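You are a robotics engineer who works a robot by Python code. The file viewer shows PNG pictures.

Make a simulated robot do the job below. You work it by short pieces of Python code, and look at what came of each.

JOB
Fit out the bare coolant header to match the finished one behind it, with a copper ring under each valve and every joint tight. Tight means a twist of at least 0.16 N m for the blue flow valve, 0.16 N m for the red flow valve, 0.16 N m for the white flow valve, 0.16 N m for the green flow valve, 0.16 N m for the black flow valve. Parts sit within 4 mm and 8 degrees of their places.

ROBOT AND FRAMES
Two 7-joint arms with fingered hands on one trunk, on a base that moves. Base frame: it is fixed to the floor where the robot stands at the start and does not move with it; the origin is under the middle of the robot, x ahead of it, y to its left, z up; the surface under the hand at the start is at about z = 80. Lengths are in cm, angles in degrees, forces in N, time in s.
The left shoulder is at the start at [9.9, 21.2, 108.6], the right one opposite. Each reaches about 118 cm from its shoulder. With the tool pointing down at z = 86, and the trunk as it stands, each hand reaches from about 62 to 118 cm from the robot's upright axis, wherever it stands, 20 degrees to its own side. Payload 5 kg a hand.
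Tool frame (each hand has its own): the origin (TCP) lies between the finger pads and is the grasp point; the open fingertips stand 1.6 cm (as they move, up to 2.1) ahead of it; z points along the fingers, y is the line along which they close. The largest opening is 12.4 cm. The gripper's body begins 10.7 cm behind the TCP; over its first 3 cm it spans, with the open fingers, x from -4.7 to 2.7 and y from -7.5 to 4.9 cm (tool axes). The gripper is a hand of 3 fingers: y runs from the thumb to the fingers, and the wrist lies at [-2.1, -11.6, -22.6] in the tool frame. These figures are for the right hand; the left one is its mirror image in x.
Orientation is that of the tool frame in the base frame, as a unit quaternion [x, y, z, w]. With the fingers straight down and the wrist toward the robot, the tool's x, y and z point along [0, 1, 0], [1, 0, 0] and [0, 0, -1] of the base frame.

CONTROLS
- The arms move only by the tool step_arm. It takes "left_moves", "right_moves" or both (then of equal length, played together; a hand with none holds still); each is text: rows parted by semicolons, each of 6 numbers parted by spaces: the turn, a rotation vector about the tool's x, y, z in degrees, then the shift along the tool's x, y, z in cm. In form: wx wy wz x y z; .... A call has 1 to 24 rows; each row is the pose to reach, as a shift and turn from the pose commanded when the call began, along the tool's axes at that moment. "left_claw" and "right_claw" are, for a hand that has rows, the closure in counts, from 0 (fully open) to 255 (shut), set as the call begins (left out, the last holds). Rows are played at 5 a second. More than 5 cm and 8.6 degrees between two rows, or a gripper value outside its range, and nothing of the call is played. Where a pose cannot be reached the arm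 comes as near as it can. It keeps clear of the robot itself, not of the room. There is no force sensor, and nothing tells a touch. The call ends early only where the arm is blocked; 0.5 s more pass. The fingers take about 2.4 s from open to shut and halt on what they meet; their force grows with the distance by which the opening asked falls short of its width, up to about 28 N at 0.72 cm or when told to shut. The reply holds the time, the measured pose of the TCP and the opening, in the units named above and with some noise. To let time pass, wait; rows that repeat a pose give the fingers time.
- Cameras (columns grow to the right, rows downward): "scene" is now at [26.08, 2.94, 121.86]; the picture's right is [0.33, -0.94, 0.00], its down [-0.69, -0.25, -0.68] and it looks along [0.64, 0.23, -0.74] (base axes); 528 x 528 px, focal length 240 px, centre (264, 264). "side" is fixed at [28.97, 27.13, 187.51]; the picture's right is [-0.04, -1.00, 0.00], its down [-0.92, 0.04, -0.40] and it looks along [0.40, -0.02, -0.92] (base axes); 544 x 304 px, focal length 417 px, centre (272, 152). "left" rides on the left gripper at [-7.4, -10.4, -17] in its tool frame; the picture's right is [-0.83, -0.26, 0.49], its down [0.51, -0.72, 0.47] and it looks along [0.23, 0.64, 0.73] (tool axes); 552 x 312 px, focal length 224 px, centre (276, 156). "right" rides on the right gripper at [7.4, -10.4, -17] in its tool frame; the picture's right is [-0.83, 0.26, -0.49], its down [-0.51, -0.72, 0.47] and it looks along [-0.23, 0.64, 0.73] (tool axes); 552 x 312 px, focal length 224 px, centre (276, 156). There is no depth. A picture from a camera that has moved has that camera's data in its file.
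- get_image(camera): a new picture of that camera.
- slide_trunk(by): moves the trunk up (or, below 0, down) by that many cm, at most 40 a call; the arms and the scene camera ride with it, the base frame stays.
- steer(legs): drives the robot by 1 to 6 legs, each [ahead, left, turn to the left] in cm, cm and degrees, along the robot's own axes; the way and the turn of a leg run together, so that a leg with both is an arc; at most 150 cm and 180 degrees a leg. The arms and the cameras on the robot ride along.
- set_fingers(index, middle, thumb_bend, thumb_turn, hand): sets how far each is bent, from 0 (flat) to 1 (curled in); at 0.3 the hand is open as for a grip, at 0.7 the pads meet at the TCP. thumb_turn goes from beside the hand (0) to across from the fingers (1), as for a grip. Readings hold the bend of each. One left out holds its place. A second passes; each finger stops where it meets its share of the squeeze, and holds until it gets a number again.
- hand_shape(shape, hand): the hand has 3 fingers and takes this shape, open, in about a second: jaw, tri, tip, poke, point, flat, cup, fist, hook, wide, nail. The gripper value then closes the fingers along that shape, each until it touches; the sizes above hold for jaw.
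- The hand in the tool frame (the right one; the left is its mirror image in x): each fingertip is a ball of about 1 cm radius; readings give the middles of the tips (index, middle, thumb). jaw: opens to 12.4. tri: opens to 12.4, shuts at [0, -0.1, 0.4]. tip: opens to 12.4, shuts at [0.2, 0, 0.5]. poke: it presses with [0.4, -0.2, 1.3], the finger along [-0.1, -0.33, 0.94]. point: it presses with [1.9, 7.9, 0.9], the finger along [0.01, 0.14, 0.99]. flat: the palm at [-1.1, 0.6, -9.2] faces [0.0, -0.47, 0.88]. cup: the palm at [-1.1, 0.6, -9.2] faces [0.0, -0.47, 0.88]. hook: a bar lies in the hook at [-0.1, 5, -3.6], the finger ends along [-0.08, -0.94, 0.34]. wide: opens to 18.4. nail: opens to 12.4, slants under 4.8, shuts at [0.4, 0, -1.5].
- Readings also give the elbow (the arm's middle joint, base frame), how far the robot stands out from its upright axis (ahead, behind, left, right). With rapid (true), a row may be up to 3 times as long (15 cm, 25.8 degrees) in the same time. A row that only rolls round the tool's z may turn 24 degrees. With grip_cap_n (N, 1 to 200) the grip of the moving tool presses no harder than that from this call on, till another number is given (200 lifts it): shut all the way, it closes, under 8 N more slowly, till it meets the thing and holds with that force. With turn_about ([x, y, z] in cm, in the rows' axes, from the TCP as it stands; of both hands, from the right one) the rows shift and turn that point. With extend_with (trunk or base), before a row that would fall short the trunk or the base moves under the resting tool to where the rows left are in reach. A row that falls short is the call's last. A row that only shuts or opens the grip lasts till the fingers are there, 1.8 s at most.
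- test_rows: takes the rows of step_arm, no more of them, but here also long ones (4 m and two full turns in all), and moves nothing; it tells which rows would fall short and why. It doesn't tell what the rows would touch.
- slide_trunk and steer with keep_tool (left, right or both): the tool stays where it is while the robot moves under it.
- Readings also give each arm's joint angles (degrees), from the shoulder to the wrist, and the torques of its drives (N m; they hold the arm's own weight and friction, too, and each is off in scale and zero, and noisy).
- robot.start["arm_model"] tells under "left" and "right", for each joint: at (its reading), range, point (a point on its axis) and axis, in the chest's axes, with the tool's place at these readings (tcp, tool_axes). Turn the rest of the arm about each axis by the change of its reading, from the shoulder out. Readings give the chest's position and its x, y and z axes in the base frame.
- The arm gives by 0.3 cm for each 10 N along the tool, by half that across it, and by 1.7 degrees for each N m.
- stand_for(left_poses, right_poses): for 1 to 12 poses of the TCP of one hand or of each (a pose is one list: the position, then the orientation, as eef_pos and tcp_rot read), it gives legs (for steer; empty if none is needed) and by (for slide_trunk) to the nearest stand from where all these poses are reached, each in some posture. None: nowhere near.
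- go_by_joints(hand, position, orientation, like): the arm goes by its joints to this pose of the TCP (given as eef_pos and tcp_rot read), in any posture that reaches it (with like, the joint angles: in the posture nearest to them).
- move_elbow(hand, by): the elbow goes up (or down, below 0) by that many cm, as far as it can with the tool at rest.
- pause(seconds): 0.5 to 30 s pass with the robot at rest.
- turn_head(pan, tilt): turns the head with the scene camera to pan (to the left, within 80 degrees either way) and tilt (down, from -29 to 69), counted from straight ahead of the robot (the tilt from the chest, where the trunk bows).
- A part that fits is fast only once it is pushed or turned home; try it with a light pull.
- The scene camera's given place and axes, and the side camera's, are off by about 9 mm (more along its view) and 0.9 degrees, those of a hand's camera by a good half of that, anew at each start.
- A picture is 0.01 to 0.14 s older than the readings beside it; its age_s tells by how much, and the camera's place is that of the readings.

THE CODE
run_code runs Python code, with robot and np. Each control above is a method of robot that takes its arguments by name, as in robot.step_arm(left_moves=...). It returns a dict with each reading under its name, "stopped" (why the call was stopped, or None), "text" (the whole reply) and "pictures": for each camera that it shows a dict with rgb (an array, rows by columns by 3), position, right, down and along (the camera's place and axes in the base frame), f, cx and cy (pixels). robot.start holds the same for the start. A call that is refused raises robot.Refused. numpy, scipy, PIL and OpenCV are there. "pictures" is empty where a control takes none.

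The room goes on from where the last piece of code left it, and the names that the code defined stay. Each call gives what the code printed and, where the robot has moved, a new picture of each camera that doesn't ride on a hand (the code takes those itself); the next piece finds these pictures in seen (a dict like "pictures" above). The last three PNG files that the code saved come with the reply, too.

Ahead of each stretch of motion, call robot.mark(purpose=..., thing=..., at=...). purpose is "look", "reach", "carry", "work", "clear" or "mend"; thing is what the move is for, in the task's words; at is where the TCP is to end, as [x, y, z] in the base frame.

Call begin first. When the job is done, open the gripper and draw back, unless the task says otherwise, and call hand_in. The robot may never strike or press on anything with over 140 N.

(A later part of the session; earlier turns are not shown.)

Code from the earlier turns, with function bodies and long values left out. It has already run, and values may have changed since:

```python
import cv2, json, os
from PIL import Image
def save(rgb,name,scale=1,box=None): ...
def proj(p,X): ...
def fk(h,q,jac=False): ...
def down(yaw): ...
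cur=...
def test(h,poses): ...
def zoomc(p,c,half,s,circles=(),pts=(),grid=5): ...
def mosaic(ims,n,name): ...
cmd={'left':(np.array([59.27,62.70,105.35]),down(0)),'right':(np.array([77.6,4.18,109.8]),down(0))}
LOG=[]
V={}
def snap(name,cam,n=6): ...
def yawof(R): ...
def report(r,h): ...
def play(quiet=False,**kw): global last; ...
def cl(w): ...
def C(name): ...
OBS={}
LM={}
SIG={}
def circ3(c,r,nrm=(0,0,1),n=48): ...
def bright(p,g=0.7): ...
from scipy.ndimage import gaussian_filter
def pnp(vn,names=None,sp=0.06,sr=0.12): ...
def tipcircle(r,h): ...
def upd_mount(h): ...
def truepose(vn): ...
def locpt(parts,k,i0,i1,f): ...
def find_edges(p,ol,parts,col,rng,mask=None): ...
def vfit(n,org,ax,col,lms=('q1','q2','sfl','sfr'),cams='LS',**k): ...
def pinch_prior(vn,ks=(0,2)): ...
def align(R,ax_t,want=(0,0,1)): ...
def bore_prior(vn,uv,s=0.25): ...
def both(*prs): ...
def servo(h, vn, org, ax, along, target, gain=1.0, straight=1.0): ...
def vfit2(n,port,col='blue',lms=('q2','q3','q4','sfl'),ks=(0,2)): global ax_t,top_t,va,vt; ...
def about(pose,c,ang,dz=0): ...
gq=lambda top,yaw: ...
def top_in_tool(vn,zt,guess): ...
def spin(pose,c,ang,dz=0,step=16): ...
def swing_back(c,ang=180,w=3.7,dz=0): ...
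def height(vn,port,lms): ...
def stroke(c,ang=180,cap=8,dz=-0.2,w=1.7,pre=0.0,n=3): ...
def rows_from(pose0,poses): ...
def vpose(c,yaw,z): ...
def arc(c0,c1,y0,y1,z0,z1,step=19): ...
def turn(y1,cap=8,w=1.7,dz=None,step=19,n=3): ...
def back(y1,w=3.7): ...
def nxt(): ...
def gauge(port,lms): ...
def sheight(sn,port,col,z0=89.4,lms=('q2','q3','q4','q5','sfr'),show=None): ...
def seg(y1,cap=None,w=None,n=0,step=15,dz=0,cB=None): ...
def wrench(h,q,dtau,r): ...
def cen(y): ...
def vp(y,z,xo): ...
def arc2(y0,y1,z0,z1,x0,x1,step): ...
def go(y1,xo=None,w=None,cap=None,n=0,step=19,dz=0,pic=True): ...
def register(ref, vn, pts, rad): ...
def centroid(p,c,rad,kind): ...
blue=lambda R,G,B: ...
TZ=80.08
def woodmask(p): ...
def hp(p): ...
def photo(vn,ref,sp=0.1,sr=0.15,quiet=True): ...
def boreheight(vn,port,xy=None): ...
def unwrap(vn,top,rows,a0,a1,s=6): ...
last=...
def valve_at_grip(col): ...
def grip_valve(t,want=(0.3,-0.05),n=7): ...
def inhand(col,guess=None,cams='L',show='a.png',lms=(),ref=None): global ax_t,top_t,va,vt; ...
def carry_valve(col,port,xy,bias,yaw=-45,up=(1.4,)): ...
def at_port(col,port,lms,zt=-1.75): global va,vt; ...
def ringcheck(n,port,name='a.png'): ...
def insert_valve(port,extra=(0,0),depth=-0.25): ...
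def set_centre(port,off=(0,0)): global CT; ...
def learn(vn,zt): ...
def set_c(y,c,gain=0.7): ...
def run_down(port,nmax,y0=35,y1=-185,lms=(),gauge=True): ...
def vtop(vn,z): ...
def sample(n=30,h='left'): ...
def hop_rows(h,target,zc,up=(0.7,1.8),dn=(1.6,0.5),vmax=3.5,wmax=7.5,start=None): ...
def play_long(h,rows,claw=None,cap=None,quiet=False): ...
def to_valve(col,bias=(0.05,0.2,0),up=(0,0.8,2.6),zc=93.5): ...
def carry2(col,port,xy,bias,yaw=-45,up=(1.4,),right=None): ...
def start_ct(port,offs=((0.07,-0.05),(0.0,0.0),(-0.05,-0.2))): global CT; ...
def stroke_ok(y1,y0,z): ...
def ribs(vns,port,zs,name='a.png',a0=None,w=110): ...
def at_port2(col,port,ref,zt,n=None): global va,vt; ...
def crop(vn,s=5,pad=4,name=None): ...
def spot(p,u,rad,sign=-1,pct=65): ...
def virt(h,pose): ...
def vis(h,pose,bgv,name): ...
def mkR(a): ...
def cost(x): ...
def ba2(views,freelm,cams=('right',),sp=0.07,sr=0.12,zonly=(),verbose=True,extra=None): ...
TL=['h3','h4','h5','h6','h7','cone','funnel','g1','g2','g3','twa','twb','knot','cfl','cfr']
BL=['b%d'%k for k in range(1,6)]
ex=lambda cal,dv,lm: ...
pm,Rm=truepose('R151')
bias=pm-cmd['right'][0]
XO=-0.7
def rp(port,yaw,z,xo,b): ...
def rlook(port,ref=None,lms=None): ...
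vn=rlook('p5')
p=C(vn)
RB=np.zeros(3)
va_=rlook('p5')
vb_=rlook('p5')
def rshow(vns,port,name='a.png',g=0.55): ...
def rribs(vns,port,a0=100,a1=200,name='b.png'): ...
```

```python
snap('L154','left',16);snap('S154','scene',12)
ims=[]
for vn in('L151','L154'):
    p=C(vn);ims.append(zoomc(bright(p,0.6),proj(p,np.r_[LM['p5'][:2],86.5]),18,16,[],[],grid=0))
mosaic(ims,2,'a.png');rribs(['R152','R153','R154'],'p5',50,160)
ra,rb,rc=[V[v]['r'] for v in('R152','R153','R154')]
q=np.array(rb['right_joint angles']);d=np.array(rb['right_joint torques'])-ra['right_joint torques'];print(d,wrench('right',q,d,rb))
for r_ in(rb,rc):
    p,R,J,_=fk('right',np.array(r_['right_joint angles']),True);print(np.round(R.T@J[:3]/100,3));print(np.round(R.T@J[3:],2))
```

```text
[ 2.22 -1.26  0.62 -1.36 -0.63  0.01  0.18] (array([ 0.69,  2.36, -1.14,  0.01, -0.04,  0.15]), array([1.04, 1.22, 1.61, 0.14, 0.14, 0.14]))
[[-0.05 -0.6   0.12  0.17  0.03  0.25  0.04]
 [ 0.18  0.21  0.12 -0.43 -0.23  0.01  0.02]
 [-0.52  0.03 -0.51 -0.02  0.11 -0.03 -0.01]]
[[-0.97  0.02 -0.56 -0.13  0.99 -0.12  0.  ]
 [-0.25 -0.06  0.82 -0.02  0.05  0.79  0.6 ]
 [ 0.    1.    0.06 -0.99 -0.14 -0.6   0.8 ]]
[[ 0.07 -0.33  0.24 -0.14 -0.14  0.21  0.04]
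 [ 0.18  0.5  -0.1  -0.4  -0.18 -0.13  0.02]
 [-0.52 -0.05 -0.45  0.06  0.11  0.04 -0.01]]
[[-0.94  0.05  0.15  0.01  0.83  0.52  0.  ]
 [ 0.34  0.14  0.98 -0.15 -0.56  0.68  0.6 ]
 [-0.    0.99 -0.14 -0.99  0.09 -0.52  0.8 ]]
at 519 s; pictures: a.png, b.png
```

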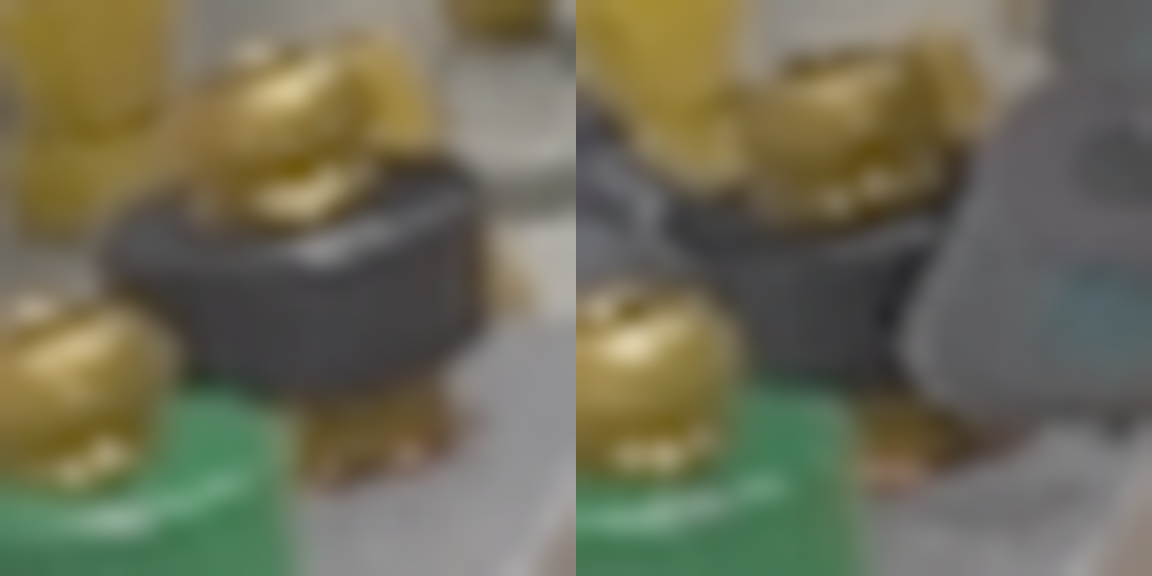

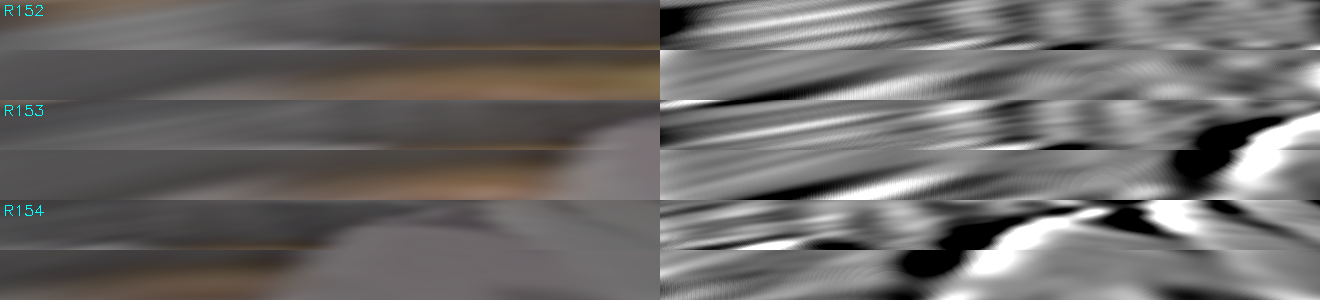

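```python
print([k for k in robot.test_rows(right_moves='0 0 0 0 0 0')])
def hold(n,h='right'):
    global last
    T=[]
    for i in range(n):
        r=robot.pause(seconds=0.5);T.append(r[h+'_joint torques']);last=r;print(r['t'],r[h+'_joint torques'],r[h+'_fingertips'],r[h+'_eef_pos'])
    return np.array(T)
TA=hold(3)
```

```text
['stopped', 'text', 'every row is in reach', 'right fingertips at the last pose, as now bent (base frame)', 'pictures']
519.9 [37.82, 4.85, 16.93, -0.55, -1.26, -1.3, 0.13] [[0.86, 1.37, 0.28], [-1.5, 2.23, 0.42], [0.07, -2.0, 0.29]] [62.19, 14.75, 86.9]
520.4 [37.99, 5.25, 17.58, -0.66, -0.94, -1.22, 0.09] [[0.86, 1.37, 0.28], [-1.5, 2.23, 0.42], [0.07, -2.0, 0.29]] [62.19, 14.75, 86.9]
520.9 [37.49, 5.01, 17.44, -1.5, -1.08, -1.2, -0.01] [[0.86, 1.37, 0.28], [-1.5, 2.23, 0.42], [0.07, -2.0, 0.29]] [62.19, 14.75, 86.9]
at 521 s; pictures: scene, side
```

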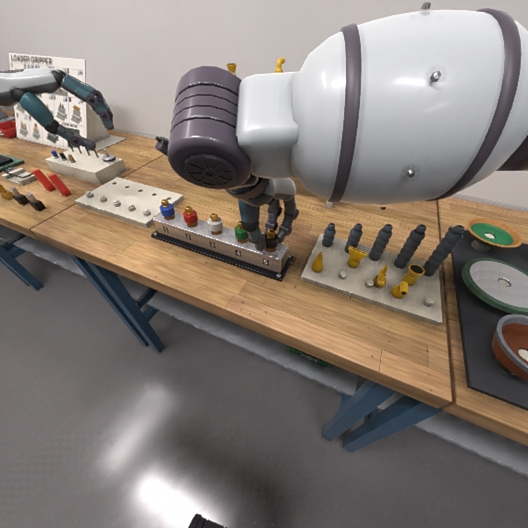

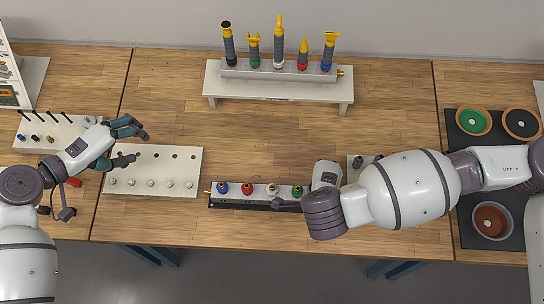

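```python
T7=[(r_['t'],r_['right_joint torques']) for r_,c_,a_ in LOG]
print(np.mean([t[1] for t in T7 if t[0]<305],0),np.mean([t[1] for t in T7 if 307<t[0]<509],0),np.std([t[1] for t in T7 if 307<t[0]<509],0))
rows=[rp('p5',y,87.06,XO,RB) for y in (-21,-25,-30,-35,-39.5,-42.5)]
cur['right']=cmd['right'];tx=test('right',rows);print(tx);assert tx.startswith('every')
r=play(right=rows,right_claw=cl(0.6),grip_cap_n=26);print(tipcircle(r,'right'))
vn=rlook('p5');snap('L'+vn[1:],'left',16)
rshow(['R153','R154',vn],'p5');rribs(['R153','R154',vn],'p5',30,140)
```

```text
[40.47  0.63 14.69  3.49 -0.68  0.61  0.2 ] [24.43  1.9  14.16 -1.51 -0.76  0.55  0.2 ] [0.77 0.67 0.41 0.47 0.1  0.1  0.08]
every row is in reach
right fingertips at the last pose, as now bent (base frame): [[64.2, 14.0, 86.8], [63.2, 11.9, 86.7], [61.1, 15.8, 86.8]]
t 522.5 right pos [62.73 14.87 87.01] yaw -42.2 err [ 0.13  0.47 -0.05] [ 0.45 -0.18  0.3 ] w 1.96 bend [0.7, 0.62, 0.64, 1.0] stop None
    tips [[0.91, 1.13, 0.23], [-1.56, 2.34, 0.57], [0.15, -1.74, 0.36]] q [145.7, 5.3, -102.2, 108.8, 81.5, -103.9, 142.1] tau [35.78, 8.62, 14.61, -0.47, 0.78, -2.66, -0.07]
(array([-1.11,  0.13]), np.float64(2.255397487904556))
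R155 ['b3', 'b4'] valve in tool [-0.88 -0.13 -2.38] true-cmd [ 0.18  0.1  -0.32] tips [[0.91, 1.13, 0.23], [-1.56, 2.34, 0.57], [0.15, -1.74, 0.36]] tau [35.78, 8.62, 14.61, -0.47, 0.78, -2.66, -0.07]
at 522 s; pictures: scene, side, a.png, b.png
```

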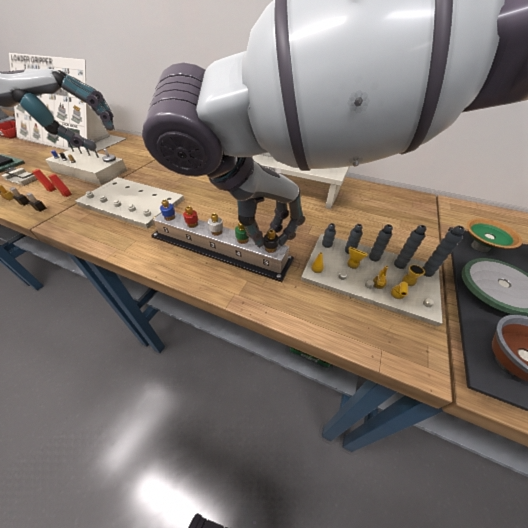

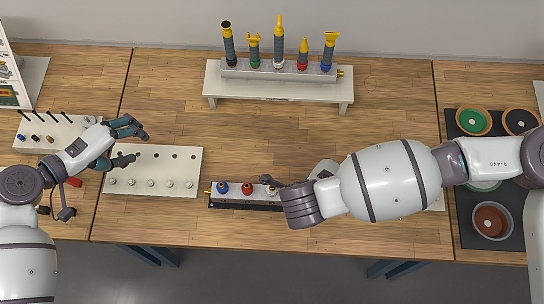

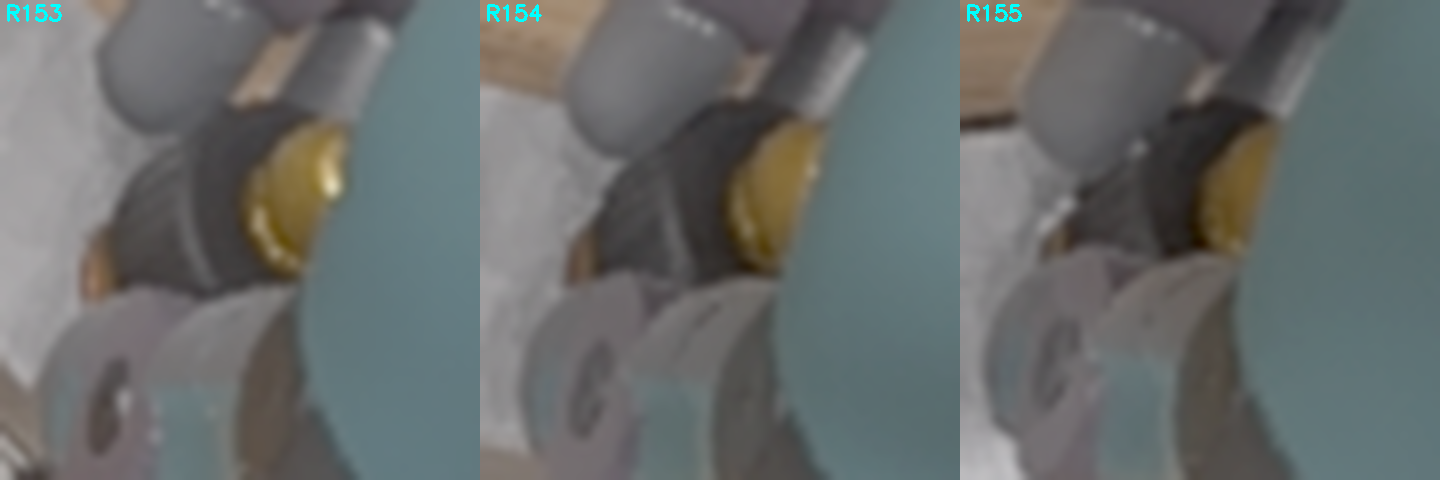

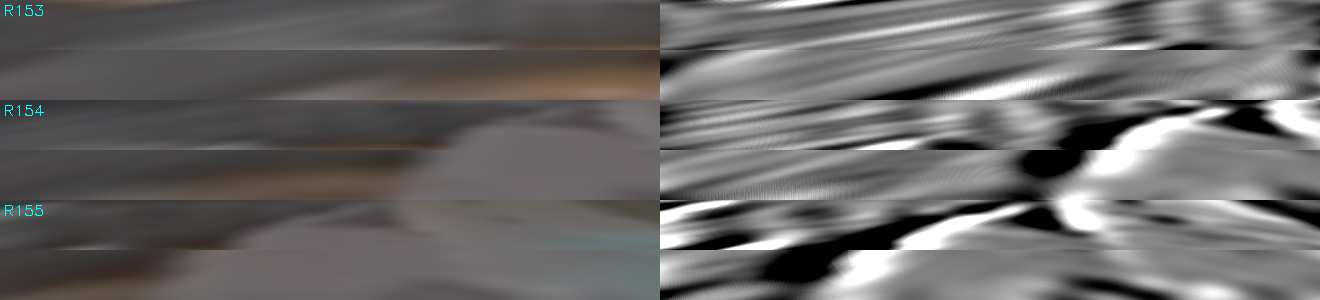

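```python
TA=np.vstack([[last['right_joint torques']],hold(4)]);rA=last
r=play(right=[cmd['right']]*2,right_claw=cl(4.0),grip_cap_n=26)
TB=np.vstack([[last['right_joint torques']],hold(4)])
vn=rlook('p5')
d=TA.mean(0)-TB.mean(0);q=np.array(rA['right_joint angles']);print(d)
p,R,J,_=fk('right',q,True);Jt=np.vstack([R.T@J[:3]/100,R.T@J[3:]]);print(np.array2string(Jt,precision=4))
def twist(d,q,c,s=(1.2,1.0,0.8,0.7,0.2,0.2,0.055)):
    p,R,J,_=fk('right',np.array(q),True);Jt=np.vstack([R.T@J[:3]/100,R.T@J[3:]]);c=np.array(c)/100;s=np.array(s)
    X=np.eye(6);X[3:,:3]=np.array([[0,-c[2],c[1]],[c[2],0,-c[0]],[-c[1],c[0],0]])
    A=np.vstack([(Jt.T@X)/s[:,None],np.diag([1/30,1/30,1/10,1/0.05,1/0.05,1/2])]);b=np.r_[d/s,np.zeros(6)];w=np.linalg.lstsq(A,b,rcond=None)[0]
    return w,np.sqrt(np.diag(np.linalg.inv(A.T@A))),(A@w-b)[:7]
print(twist(d,q,[-1.05,0.05,0.35]))
rribs(['R152',vn],'p5',50,190);rshow(['R152',vn],'p5')
```

```text
523.0 [36.52, 7.61, 15.2, -0.08, 0.46, -2.64, 0.06] [[0.87, 1.18, 0.31], [-1.56, 2.34, 0.57], [0.15, -1.74, 0.36]] [62.73, 14.87, 87.01]
523.5 [35.25, 9.03, 13.98, 0.04, 0.6, -2.58, 0.07] [[0.87, 1.18, 0.31], [-1.56, 2.34, 0.57], [0.15, -1.74, 0.36]] [62.73, 14.87, 87.01]
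524.0 [36.64, 8.1, 14.44, 0.34, 0.68, -2.61, -0.05] [[0.87, 1.18, 0.31], [-1.56, 2.34, 0.57], [0.15, -1.74, 0.36]] [62.73, 14.87, 87.01]
524.5 [36.2, 9.14, 13.38, 0.98, 0.72, -2.64, -0.11] [[0.76, 1.25, 0.33], [-1.58, 2.3, 0.52], [0.15, -1.74, 0.36]] [62.75, 14.89, 87.02]
t 526.1 right pos [62.38 14.43 87.16] yaw -42.2 err [-0.22  0.03  0.1 ] [0.1  0.05 0.3 ] w 4.0 bend [0.57, 0.57, 0.57, 1.0] stop None
    tips [[0.78, 2.94, 0.52], [-1.51, 2.91, 0.47], [-0.01, -3.04, 0.38]] q [145.7, 5.4, -102.1, 109.0, 81.8, -104.2, 142.2] tau [35.2, 5.02, 15.95, -0.55, -0.66, -0.63, 0.04]
526.7 [35.2, 4.51, 16.65, -1.43, -0.72, -0.45, 0.21] [[0.78, 2.94, 0.52], [-1.52, 2.9, 0.5], [-0.01, -3.04, 0.38]] [62.37, 14.45, 87.15]
527.2 [35.96, 5.46, 16.71, -1.68, -0.62, -0.66, 0.23] [[0.78, 2.94, 0.52], [-1.52, 2.9, 0.5], [-0.01, -3.04, 0.38]] [62.37, 14.45, 87.15]
527.7 [36.87, 5.58, 16.0, -1.31, -0.58, -0.65, 0.15] [[0.78, 2.94, 0.52], [-1.52, 2.9, 0.5], [-0.01, -3.04, 0.38]] [62.38, 14.45, 87.15]
528.2 [35.14, 5.02, 16.51, -1.52, -0.63, -0.57, 0.19] [[0.78, 2.94, 0.52], [-1.52, 2.9, 0.5], [-0.01, -3.04, 0.38]] [62.38, 14.45, 87.15]
R156 ['b3', 'b4'] valve in tool [-0.5  -0.15 -2.25] true-cmd [-0.07 -0.21 -0.2 ] tips [[0.78, 2.94, 0.52], [-1.52, 2.9, 0.5], [-0.01, -3.04, 0.38]] tau [35.14, 5.02, 16.51, -1.52, -0.63, -0.57, 0.19]
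[ 0.4   3.38 -2.04  1.46  1.29 -2.03 -0.18]
[[ 0.1308 -0.0956  0.1944 -0.3045 -0.2015  0.1537  0.0432]
 [ 0.1409  0.5445 -0.2997 -0.2833 -0.1291 -0.1856  0.017 ]
 [-0.5211 -0.1135 -0.3856  0.1175  0.0853  0.0808 -0.0128]
 [-0.7434  0.2032  0.5659 -0.0297  0.5976  0.788   0.    ]
 [ 0.6689  0.2339  0.7644 -0.3557 -0.7554  0.4917  0.6019]
 [-0.0057  0.9508 -0.309  -0.9341  0.2686 -0.3705  0.7986]]
(array([-8.49,  3.02, -1.54,  0.  ,  0.  ,  0.2 ]), array([0.73, 0.89, 1.38, 0.05, 0.05, 0.08]), array([-0.26, -0.6 , -0.01, -0.09, -0.13, -0.24,  0.01]))
at 528 s; pictures: scene, side, b.png, a.png
```

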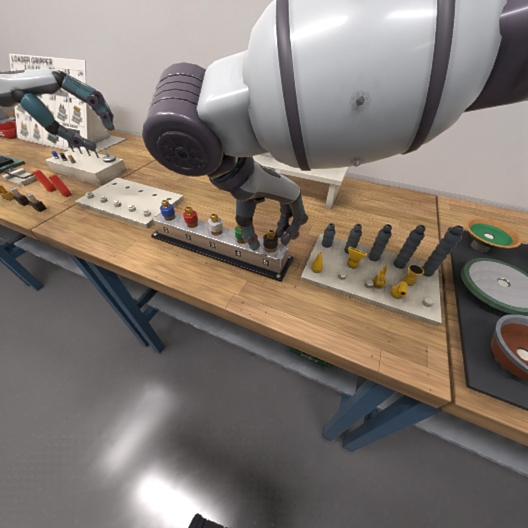

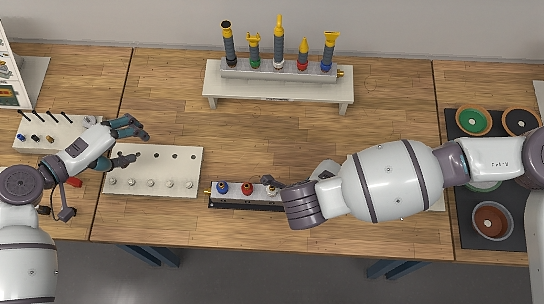

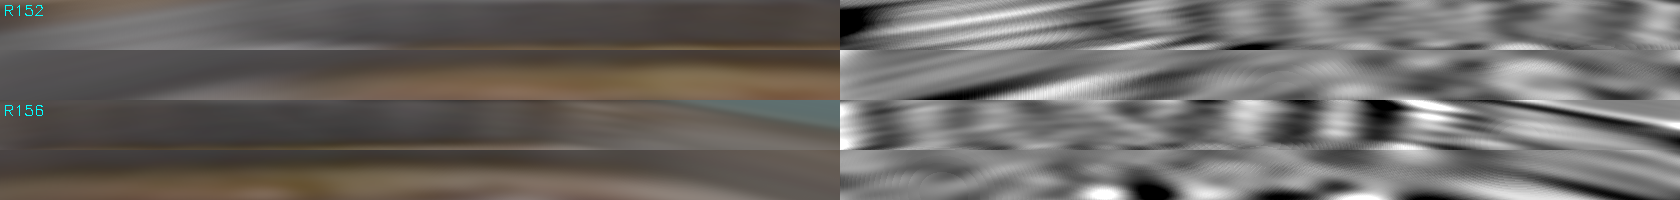

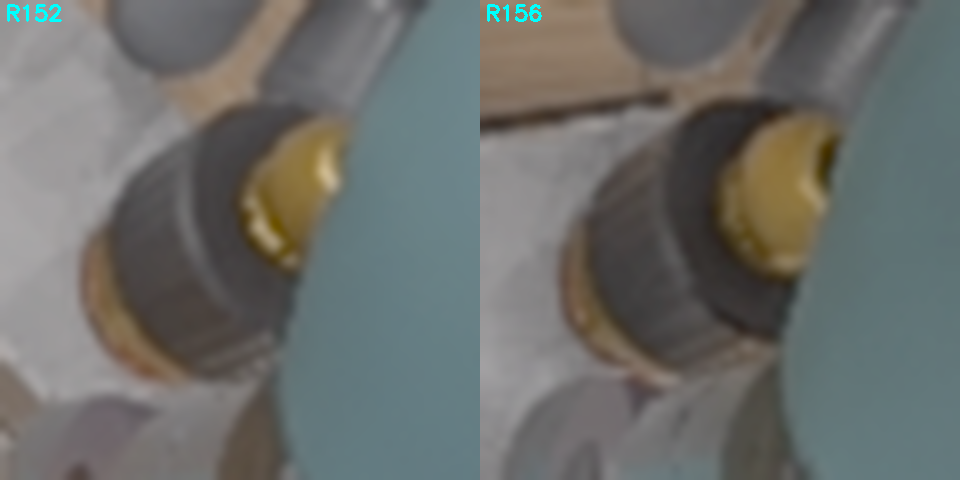

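```python
def Jtool(h,q):
    p,R,J,_=fk(h,np.array(q),True);return np.vstack([R.T@J[:3]/100,R.T@J[3:]])
ent=[]
for r_,c_,a_ in LOG:
    if 'left_moves' not in a_: continue
    R=c_['left'][1]
    if R[2,2]>-0.999: continue
    ent.append((r_['t'],yawof(R),r_['left_grip_width'],c_['left'][0][2],np.array(r_['left_joint torques']),Jtool('left',r_['left_joint angles']),np.array(r_['left_fingertips']),r_))
fr=[e for e in ent if e[2]>3.3 or e[3]>88.2]
def feats(Jt): return np.array([Jt[2],Jt[3],Jt[4],np.ones(7)]).T
co=[]
for j in range(7):
    A=np.array([feats(e[5])[j] for e in fr]);b=np.array([e[4][j] for e in fr])
    if j==6: A=A[:,3:]
    c=np.linalg.lstsq(A,b,rcond=None)[0];c=np.r_[np.zeros(4-len(c)),c];co.append(c);print(j+1,len(b),c,np.std(np.array([feats(e[5])[j] for e in fr])@c-b))
co=np.array(co)
def twistJ(d,Jt,c,s):
    c=np.array(c)/100;s=np.array(s);X=np.eye(6);X[3:,:3]=np.array([[0,-c[2],c[1]],[c[2],0,-c[0]],[-c[1],c[0],0]])
    A=np.vstack([(Jt.T@X)/s[:,None],np.diag([1/30,1/30,1/10,1/0.05,1/0.05,1/2])]);b=np.r_[d/s,np.zeros(6)];return np.linalg.lstsq(A,b,rcond=None)[0]
for e in ent:
    if e[2]<3.0 and 86.5<e[3]<88 and e[0]>140:
        d=e[4]-(feats(e[5])*co).sum(1);w=twistJ(d,e[5],[0.2,0,0.4],(3,3,2,1.5,0.25,0.25,0.08));print(round(e[0],1),round(e[1]),'F',np.round(w[:3],1),'Mz %.2f'%w[5],'thumb',e[6][2,0])
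```

```text
1 78 [-33.33   9.96  -3.56  29.56] 5.309530273320272
2 78 [-64.99   0.41  13.84  -1.49] 3.631474894101209
3 78 [-34.26   2.72   0.04  -5.32] 0.7454833931249455
4 78 [-30.09   2.1   -0.1   -0.69] 0.566987719028595
5 78 [158.71 -20.02  -3.6    0.2 ] 0.15848386149055577
6 78 [-0.21 -1.77 -0.29  0.07] 0.17843622465924516
7 78 [ 0.    0.    0.   -0.01] 0.09069060769884786
145.2 -170 F [8.4 0.5 0.9] Mz -0.20 thumb -0.03
155.1 -170 F [7.8 0.4 0.4] Mz -0.02 thumb -0.1
164.8 -170 F [ 7.8 -0.6  4.4] Mz -0.11 thumb -0.09
172.9 0 F [4.7 3.  0.9] Mz 0.10 thumb -0.37
174.1 -35 F [3.9 3.3 4.3] Mz 0.19 thumb 0.0
175.2 -65 F [4.2 6.4 5. ] Mz 0.29 thumb 0.0
177.0 -110 F [15.1  3.8  2.8] Mz 0.17 thumb -0.47
178.6 -160 F [18.  -3.4  0.4] Mz -0.21 thumb -1.3
186.0 -50 F [4.6 4.2 2. ] Mz 0.16 thumb -0.03
187.5 -120 F [4.5 1.5 1.9] Mz 0.12 thumb 0.02
188.8 -170 F [ 3.3 -1.1  0.6] Mz 0.07 thumb 0.02
195.1 90 F [ 0.9  3.  -1.2] Mz 0.07 thumb 0.04
196.6 53 F [ 5.6  0.9 -0.5] Mz 0.01 thumb -0.67
216.1 -45 F [-1.6 -0.6 -0.6] Mz 0.07 thumb -0.13
218.7 -160 F [3.7 3.7 0.9] Mz 0.02 thumb -0.01
226.8 175 F [ 2.   4.  -1.5] Mz 0.00 thumb 0.16
233.8 175 F [ 2.1  2.3 -2.3] Mz -0.13 thumb -0.12
242.5 175 F [7.  5.9 1.4] Mz 0.03 thumb -0.21
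251.3 175 F [ 4.2 -0.5  0.1] Mz 0.04 thumb -0.16
259.9 175 F [ 5.  -2.2  1.2] Mz -0.22 thumb -0.08
268.5 175 F [4.  1.3 0.3] Mz 0.08 thumb -0.01
277.8 175 F [-3.4 -4.8 -0.5] Mz 0.19 thumb 0.19
285.8 175 F [ 6.1  5.4 -0.6] Mz -0.05 thumb 0.03
293.5 175 F [-0.3  1.5 -0.1] Mz 0.02 thumb 0.2
309.3 -45 F [ 0.6 -1.5  4.6] Mz 0.03 thumb -0.04
310.6 -45 F [ 2.2  1.1 -1.5] Mz 0.05 thumb -0.04
313.5 -180 F [4.5 1.1 1.4] Mz 0.06 thumb -0.04
322.8 175 F [ 5.3 -0.7 -4.2] Mz -0.12 thumb 0.03
331.4 175 F [ 5.4  2.4 -2.7] Mz 0.04 thumb 0.03
340.1 175 F [ 3.3 -1.  -1. ] Mz -0.12 thumb -0.09
348.4 175 F [4.9 2.8 0.5] Mz 0.01 thumb -0.07
357.2 175 F [ 5.3 -0.3  0.6] Mz -0.15 thumb -0.08
366.1 175 F [ 5.1  0.7 -1.3] Mz -0.09 thumb 0.03
381.3 -45 F [3.1 2.6 0.4] Mz -0.16 thumb -0.03
384.2 -180 F [4.  1.  2.5] Mz -0.07 thumb 0.0
393.2 175 F [10.3  1.2  0.2] Mz -0.03 thumb -0.04
402.1 175 F [9.6 1.8 0.4] Mz -0.11 thumb -0.04
411.4 175 F [ 9.   1.5 -0.4] Mz 0.06 thumb -0.13
420.1 175 F [ 7.8  0.3 -0.9] Mz 0.08 thumb -0.23
429.0 175 F [10.   1.5  0.4] Mz -0.06 thumb -0.18
437.9 175 F [ 8.5  2.4 -2.9] Mz -0.12 thumb -0.04
453.1 -45 F [ 0.1 -1.2 -2.5] Mz -0.12 thumb -0.05
456.0 -180 F [8.9 3.8 0.5] Mz -0.12 thumb -0.28
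464.9 175 F [12.2  4.4 -2.7] Mz -0.04 thumb -0.21
473.6 175 F [11.7  2.7 -2.3] Mz 0.07 thumb -0.26
482.5 175 F [ 7.9  0.9 -3.3] Mz 0.04 thumb 0.11
490.7 175 F [ 6.7  5.3 -2.2] Mz -0.09 thumb -0.07
499.4 175 F [ 8.3 -0.5 -1.8] Mz -0.01 thumb -0.21
508.2 175 F [ 9.4  1.7 -2.5] Mz -0.08 thumb -0.18
at 528 s; pictures: none, as the robot has not moved
```

```python
r=play(right=[rp('p5',y,87.1,-0.6,RB) for y in (-34,-15,5,15)])
vn=rlook('p5')
rribs(['R152',vn],'p5',80,200)
ims=[]
for v in('R152',vn):
    p=C(v);ims.append(zoomc(bright(p,0.55),proj(p,np.r_[LM['p5'][:2],86.0]),20,16,[],[],grid=0))
mosaic(ims,2,'a.png')
```

```text
Traceback (most recent call last):
  File "code152", line 1, in <module>
    r=play(right=[rp('p5',y,87.1,-0.6,RB) for y in (-34,-15,5,15)])
  File "code10", line 35, in play
    r=robot.step_arm(**args)
Refused: row 3 steps farther than a row can; nothing moved
at 528 s; pictures: scene, side
```

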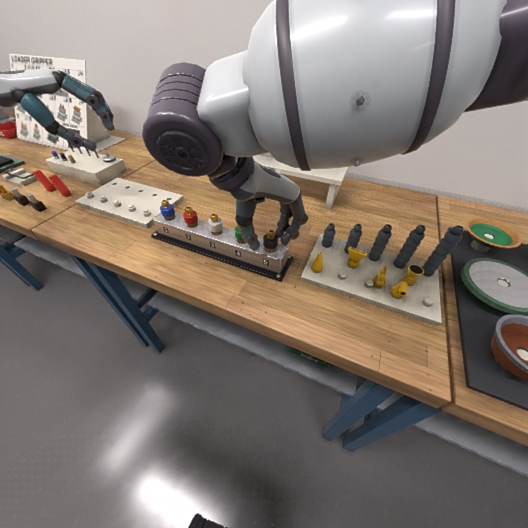

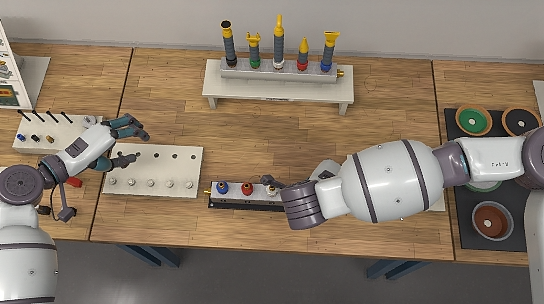

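```python
r=play(right=[rp('p5',y,87.1,-0.6,RB) for y in (-35,-21,-7,7,15)])
vn=rlook('p5')
rribs(['R152',vn],'p5',80,200)
ims=[]
for v in('R152',vn):
    p=C(v);ims.append(zoomc(bright(p,0.55),proj(p,np.r_[LM['p5'][:2],86.0]),20,16,[],[],grid=0))
mosaic(ims,2,'a.png')
```

```text
t 529.6 right pos [61.84 14.55 87.06] yaw 15.3 err [-0.15  0.04 -0.04] [-0.48 -0.06  0.27] w 3.97 bend [0.57, 0.57, 0.57, 1.0] stop None
    tips [[0.78, 2.94, 0.52], [-1.52, 2.9, 0.5], [-0.01, -3.04, 0.38]] q [146.5, 18.8, -102.8, 121.7, 63.8, -75.1, 94.1] tau [34.23, 3.11, 16.74, -1.33, -0.56, -0.05, 0.04]
R157 ['b2', 'b3', 'b4'] valve in tool [-0.7   0.03 -2.  ] true-cmd [-0.1   0.06  0.  ] tips [[0.78, 2.94, 0.52], [-1.52, 2.9, 0.5], [-0.01, -3.04, 0.38]] tau [34.23, 3.11, 16.74, -1.33, -0.56, -0.05, 0.04]
at 530 s; pictures: scene, side, b.png, a.png
```

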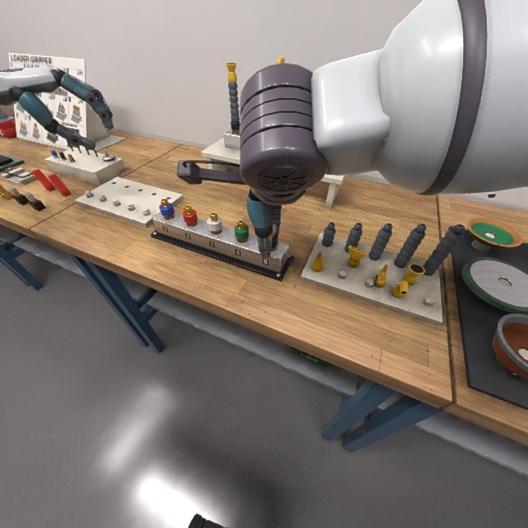

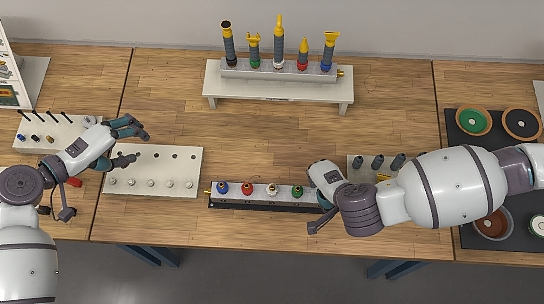

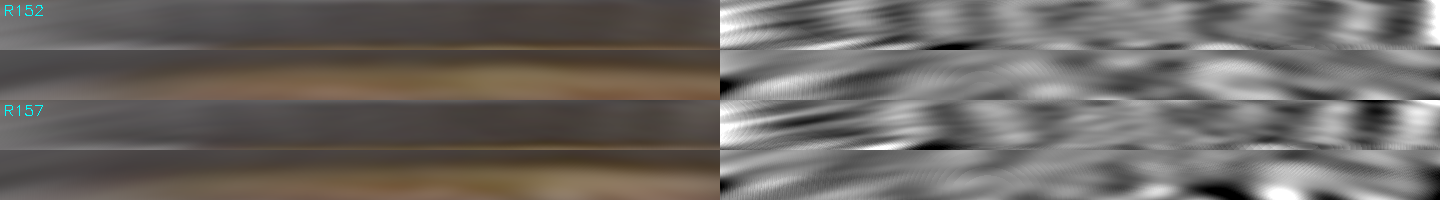

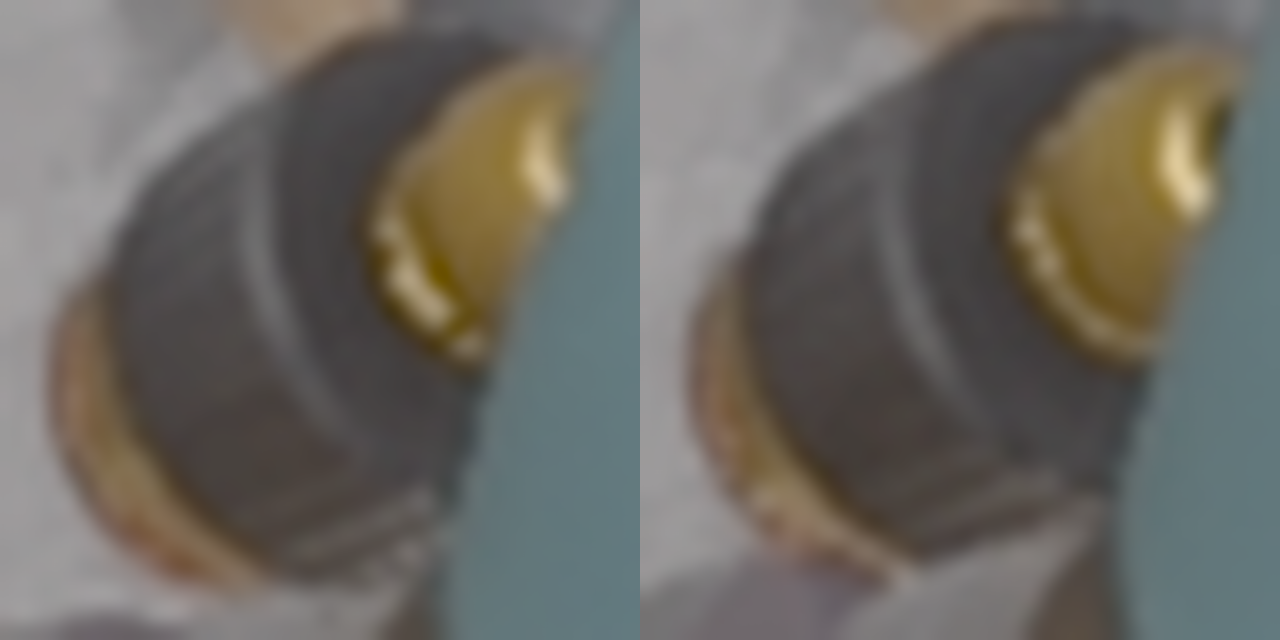

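```python
def tight(port,y0,y1,cap=22,xo=-0.65,w=1.2,nh=2,b=None,z=87.1):
    b=RB if b is None else b
    n=int(np.ceil(abs(y1-y0)/6.5+1));ww=np.ones(n);ww[0]=ww[-1]=0.5
    rows=[rp(port,y0,z,xo,b)]*2+[rp(port,y0+(y1-y0)*f,z,xo,b) for f in np.cumsum(ww)/ww.sum()]
    r=play(right=rows,right_claw=cl(w),grip_cap_n=cap);T=[r['right_joint torques']]
    if nh: T+=list(hold(nh))
    c=tipcircle(last,'right');print('circle',c);return np.array(T),last,c[0]
TA,rA,c=tight('p5',15,-22.5)
vn=rlook('p5')
```

```text
t 532.7 right pos [62.45 15.14 87.12] yaw -21.8 err [0.06 0.64 0.02] [ 0.38 -0.16  0.74] w 1.64 bend [0.71, 0.61, 0.65, 1.0] stop None
    tips [[0.92, 0.69, 0.23], [-1.51, 2.29, 0.69], [0.22, -1.62, 0.22]] q [145.8, 9.4, -102.1, 114.8, 72.6, -95.8, 126.2] tau [33.76, 11.91, 11.0, 1.46, 1.42, -3.11, -0.69]
533.2 [32.89, 9.33, 10.12, 1.4, 1.55, -3.4, -0.43] [[0.83, 0.71, 0.23], [-1.6, 2.23, 0.69], [0.35, -1.57, 0.4]] [62.49, 15.15, 87.14]
533.7 [33.44, 10.53, 10.35, 0.54, 1.74, -3.32, -0.6] [[0.83, 0.71, 0.23], [-1.63, 2.21, 0.63], [0.36, -1.69, 0.21]] [62.5, 15.13, 87.12]
circle (array([-1.36, -0.11]), np.float64(2.334052465784754))
R158 ['b3', 'b4'] valve in tool [-1.09 -0.16 -2.11] true-cmd [ 0.26  0.38 -0.1 ] tips [[0.83, 0.71, 0.23], [-1.63, 2.21, 0.63], [0.36, -1.69, 0.21]] tau [33.44, 10.53, 10.35, 0.54, 1.74, -3.32, -0.6]
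at 534 s; pictures: scene, side
```

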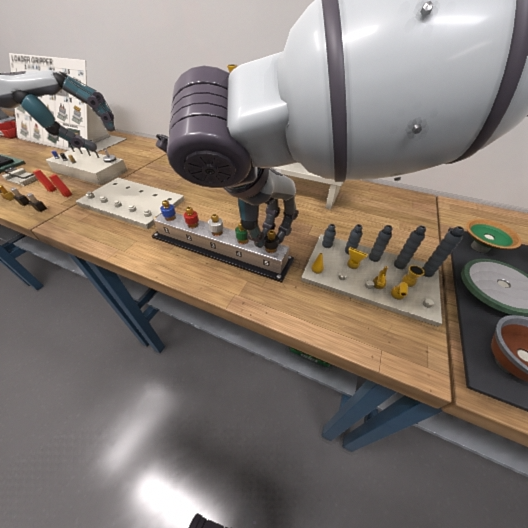

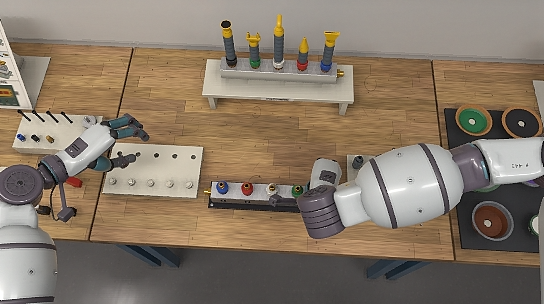

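```python
r=play(right=[cmd['right']]*2+[rp('p5',y,87.1,-0.6,RB) for y in (-15,-3,9,15)],right_claw=cl(4.0),grip_cap_n=22)
vn=rlook('p5')
rribs(['R152','R157',vn],'p5',80,200)
ims=[]
for v in('R157',vn):
    p=C(v);ims.append(zoomc(bright(p,0.55),proj(p,np.r_[LM['p5'][:2],86.0]),20,16,[],[],grid=0))
mosaic(ims,2,'a.png')
# unloaded model for the right arm
fr=[(r_['right_joint angles'],r_['right_joint torques']) for r_,c_,a_ in LOG if r_['t']>515 and r_['right_grip_width']>3.5]+[(V['R156']['r']['right_joint angles'],TB.mean(0))]*3+[(V['R2']['r']['right_joint angles'],[24.43,1.9,14.16,-1.51,-0.76,0.55,0.2])]*3+[(V['R1']['r']['right_joint angles'],[40.47,0.63,14.69,3.49,-0.68,0.61,0.2])]*3
for q_,t_ in fr: print(np.round(Jtool('right',q_)[3:5,4:6].ravel(),2),t_)
```

```text
t 536.4 right pos [61.97 14.71 87.18] yaw 15.0 err [-0.02  0.2   0.08] [-0.14 -0.18 -0.05] w 4.08 bend [0.57, 0.57, 0.57, 1.0] stop None
    tips [[0.84, 2.91, 0.54], [-1.48, 3.01, 0.58], [-0.02, -3.16, 0.43]] q [145.6, 18.9, -102.7, 121.7, 63.1, -75.3, 94.3] tau [34.24, 3.64, 16.53, 0.48, -0.74, 0.23, 0.18]
R159 ['b2', 'b3', 'b4'] valve in tool [-0.68 -0.08 -2.  ] true-cmd [0.01 0.08 0.01] tips [[0.84, 2.91, 0.54], [-1.48, 3.01, 0.58], [-0.02, -3.16, 0.43]] tau [34.24, 3.64, 16.53, 0.48, -0.74, 0.23, 0.18]
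[ 0.98 -0.16  0.05  0.79] [33.95, 0.47, 17.64, 1.17, -0.86, 0.37, 0.2]
[ 0.99 -0.12  0.04  0.79] [34.04, 1.26, 17.23, 2.62, -0.95, 0.29, 0.19]
[ 0.59  0.79 -0.76  0.49] [35.2, 5.02, 15.95, -0.55, -0.66, -0.63, 0.04]
[0.96 0.07 0.1  0.8 ] [34.23, 3.11, 16.74, -1.33, -0.56, -0.05, 0.04]
[0.96 0.07 0.09 0.8 ] [34.24, 3.64, 16.53, 0.48, -0.74, 0.23, 0.18]
[ 0.59  0.79 -0.76  0.49] [35.67  5.12 16.36 -1.3  -0.64 -0.59  0.16]
[ 0.59  0.79 -0.76  0.49] [35.67  5.12 16.36 -1.3  -0.64 -0.59  0.16]
[ 0.59  0.79 -0.76  0.49] [35.67  5.12 16.36 -1.3  -0.64 -0.59  0.16]
[ 0.89 -0.45  0.28  0.71] [24.43, 1.9, 14.16, -1.51, -0.76, 0.55, 0.2]
[ 0.89 -0.45  0.28  0.71] [24.43, 1.9, 14.16, -1.51, -0.76, 0.55, 0.2]
[ 0.89 -0.45  0.28  0.71] [24.43, 1.9, 14.16, -1.51, -0.76, 0.55, 0.2]
[ 0.78 -0.52  0.12  0.68] [40.47, 0.63, 14.69, 3.49, -0.68, 0.61, 0.2]
[ 0.78 -0.52  0.12  0.68] [40.47, 0.63, 14.69, 3.49, -0.68, 0.61, 0.2]
[ 0.78 -0.52  0.12  0.68] [40.47, 0.63, 14.69, 3.49, -0.68, 0.61, 0.2]
at 536 s; pictures: scene, side, b.png, a.png
```

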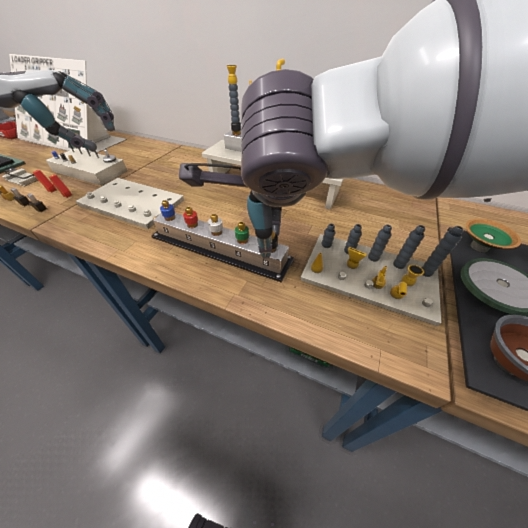

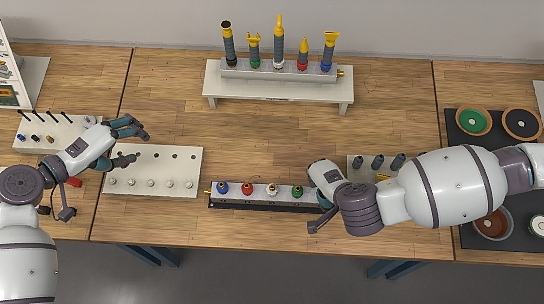

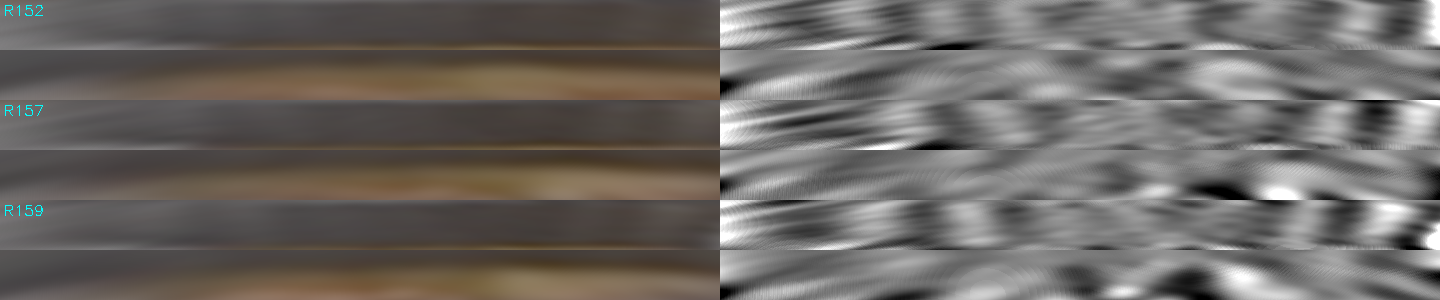

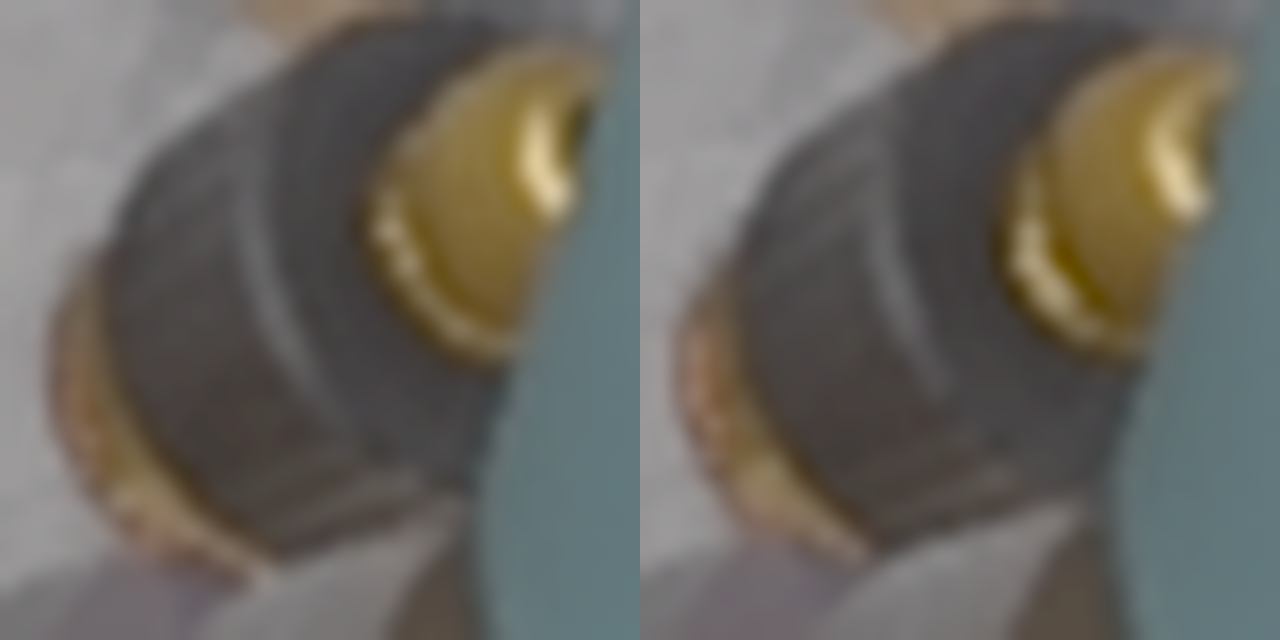

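```python
r=play(right=[rp('p5',15,87.06,-0.72,RB)],grip_cap_n=26,quiet=True)
last=robot.set_fingers(middle=0.70,thumb_bend=0.70,hand='right');report(last,'right')
rows=[rp('p5',y,87.06,-0.72,RB) for y in (12,7,1,-5,-11,-17,-22.5)]
r=play(right=rows);TA=np.vstack([[r['right_joint torques']],hold(2)]);rA=last
vn=rlook('p5');rshow([vn],'p5')
def unl(q):
    J=Jtool('right',q);return J[3,4],J[3,5]
A=np.array([[Jtool('right',q_)[3,j],Jtool('right',q_)[4,j],1] for q_,t_ in fr for j in(4,)]);c5=np.linalg.lstsq(A,[t_[4] for q_,t_ in fr],rcond=None)[0]
A=np.array([[Jtool('right',q_)[3,j],1] for q_,t_ in fr for j in(5,)]);c6=np.linalg.lstsq(A,[t_[5] for q_,t_ in fr],rcond=None)[0];print(c5,c6)
def twistR(T,r_,c):
    J=Jtool('right',r_['right_joint angles']);m=np.mean(T,0);d=np.zeros(7);d[4]=m[4]-c5@[J[3,4],J[4,4],1];d[5]=m[5]-c6@[J[3,5],1];d[6]=m[6]-0.18
    w=twistJ(d,J,c,(99,99,99,99,0.2,0.2,0.05));print('dtau',d[4:],'F',w[:3],'Mz %.2f'%w[5]);return w
twistR(TA,rA,[-0.75,0,0.4]);
```

```text
t 538.3 right pos [61.66 14.62 87.31] yaw 15.0 err [-0.3  -0.01  0.25] [ 0.04 -0.32 -0.05] w 3.24 bend [0.57, 0.58, 0.7, 1.0] stop None
    tips [[0.84, 2.91, 0.54], [-1.65, 2.33, 1.01], [0.12, -1.66, 0.68]] q [145.6, 18.8, -102.6, 121.9, 63.2, -75.5, 94.6] tau [35.19, 3.37, 14.57, -4.56, -2.03, -0.01, 0.35]
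t 540.1 right pos [61.93 14.67 87.19] yaw -22.4 err [-0.48  0.11  0.13] [0.1  0.06 0.07] w 3.39 bend [0.57, 0.57, 0.69, 1.0] stop None
    tips [[0.84, 2.91, 0.54], [-1.62, 2.39, 1.07], [-0.63, -1.69, 0.46]] q [146.1, 9.4, -102.3, 115.1, 73.5, -96.3, 126.9] tau [36.64, 8.84, 14.69, -5.41, -2.61, -0.79, 0.49]
540.6 [37.48, 8.45, 14.94, -5.69, -2.79, -1.03, 0.53] [[0.84, 2.91, 0.54], [-1.62, 2.39, 1.07], [-0.63, -1.69, 0.46]] [61.93, 14.67, 87.19]
541.1 [36.6, 7.49, 14.86, -6.6, -2.85, -0.88, 0.61] [[0.84, 2.91, 0.54], [-1.62, 2.39, 1.07], [-0.63, -1.69, 0.46]] [61.93, 14.67, 87.19]
R160 ['b3', 'b4'] valve in tool [-0.47  0.3  -2.09] true-cmd [-0.42 -0.1  -0.04] tips [[0.84, 2.91, 0.54], [-1.62, 2.39, 1.07], [-0.63, -1.69, 0.46]] tau [36.6, 7.49, 14.86, -6.6, -2.85, -0.88, 0.61]
[-0.54  0.07 -0.28] [-0.93  0.15]
dtau [-2.01 -0.49  0.36] F [ 3.7   7.95 -0.47] Mz 0.13
at 541 s; pictures: scene, side, a.png
```

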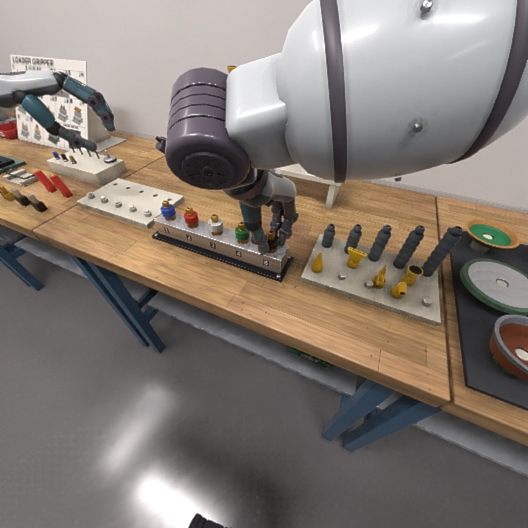

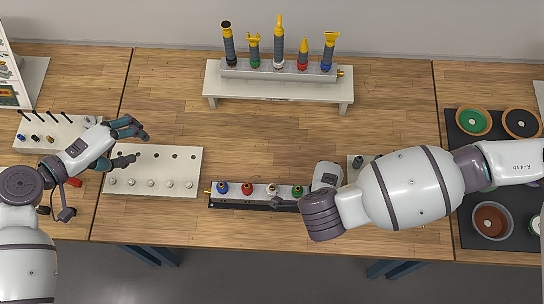

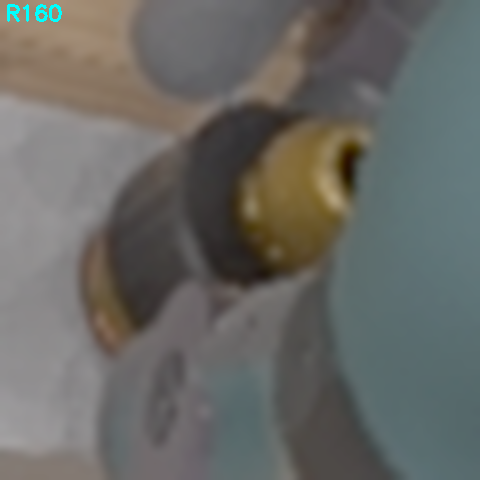

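```python
r=play(right=[cmd['right']]*2+[rp('p5',y,87.1,x,RB) for y,x in ((-16,-0.65),(-8,-0.55),(0,-0.45),(8,-0.35),(15,-0.3))],right_claw=cl(4.0),grip_cap_n=26)
vn=rlook('p5')
rribs(['R152','R157','R159',vn],'p5',80,200)
ims=[]
for v in('R159',vn):
    p=C(v);ims.append(zoomc(bright(p,0.55),proj(p,np.r_[LM['p5'][:2],86.0]),20,16,[],[],grid=0))
mosaic(ims,2,'a.png')
```

```text
t 543.0 right pos [62.13 14.16 87.23] yaw 15.0 err [ 0.07 -0.06  0.13] [-0.21 -0.27 -0.05] w 4.68 bend [0.5, 0.57, 0.55, 1.0] stop None
    tips [[0.78, 4.06, 0.48], [-1.57, 3.0, 0.44], [0.07, -3.14, 0.44]] q [145.7, 19.4, -102.4, 121.8, 63.4, -75.5, 93.7] tau [34.75, 3.3, 17.06, -1.68, -0.88, 0.01, 0.38]
R161 ['b2', 'b3', 'b4'] valve in tool [-0.32 -0.06 -1.93] true-cmd [0.   0.02 0.08] tips [[0.78, 4.06, 0.48], [-1.57, 3.0, 0.44], [0.07, -3.14, 0.44]] tau [34.75, 3.3, 17.06, -1.68, -0.88, 0.01, 0.38]
at 543 s; pictures: scene, side, b.png, a.png
```

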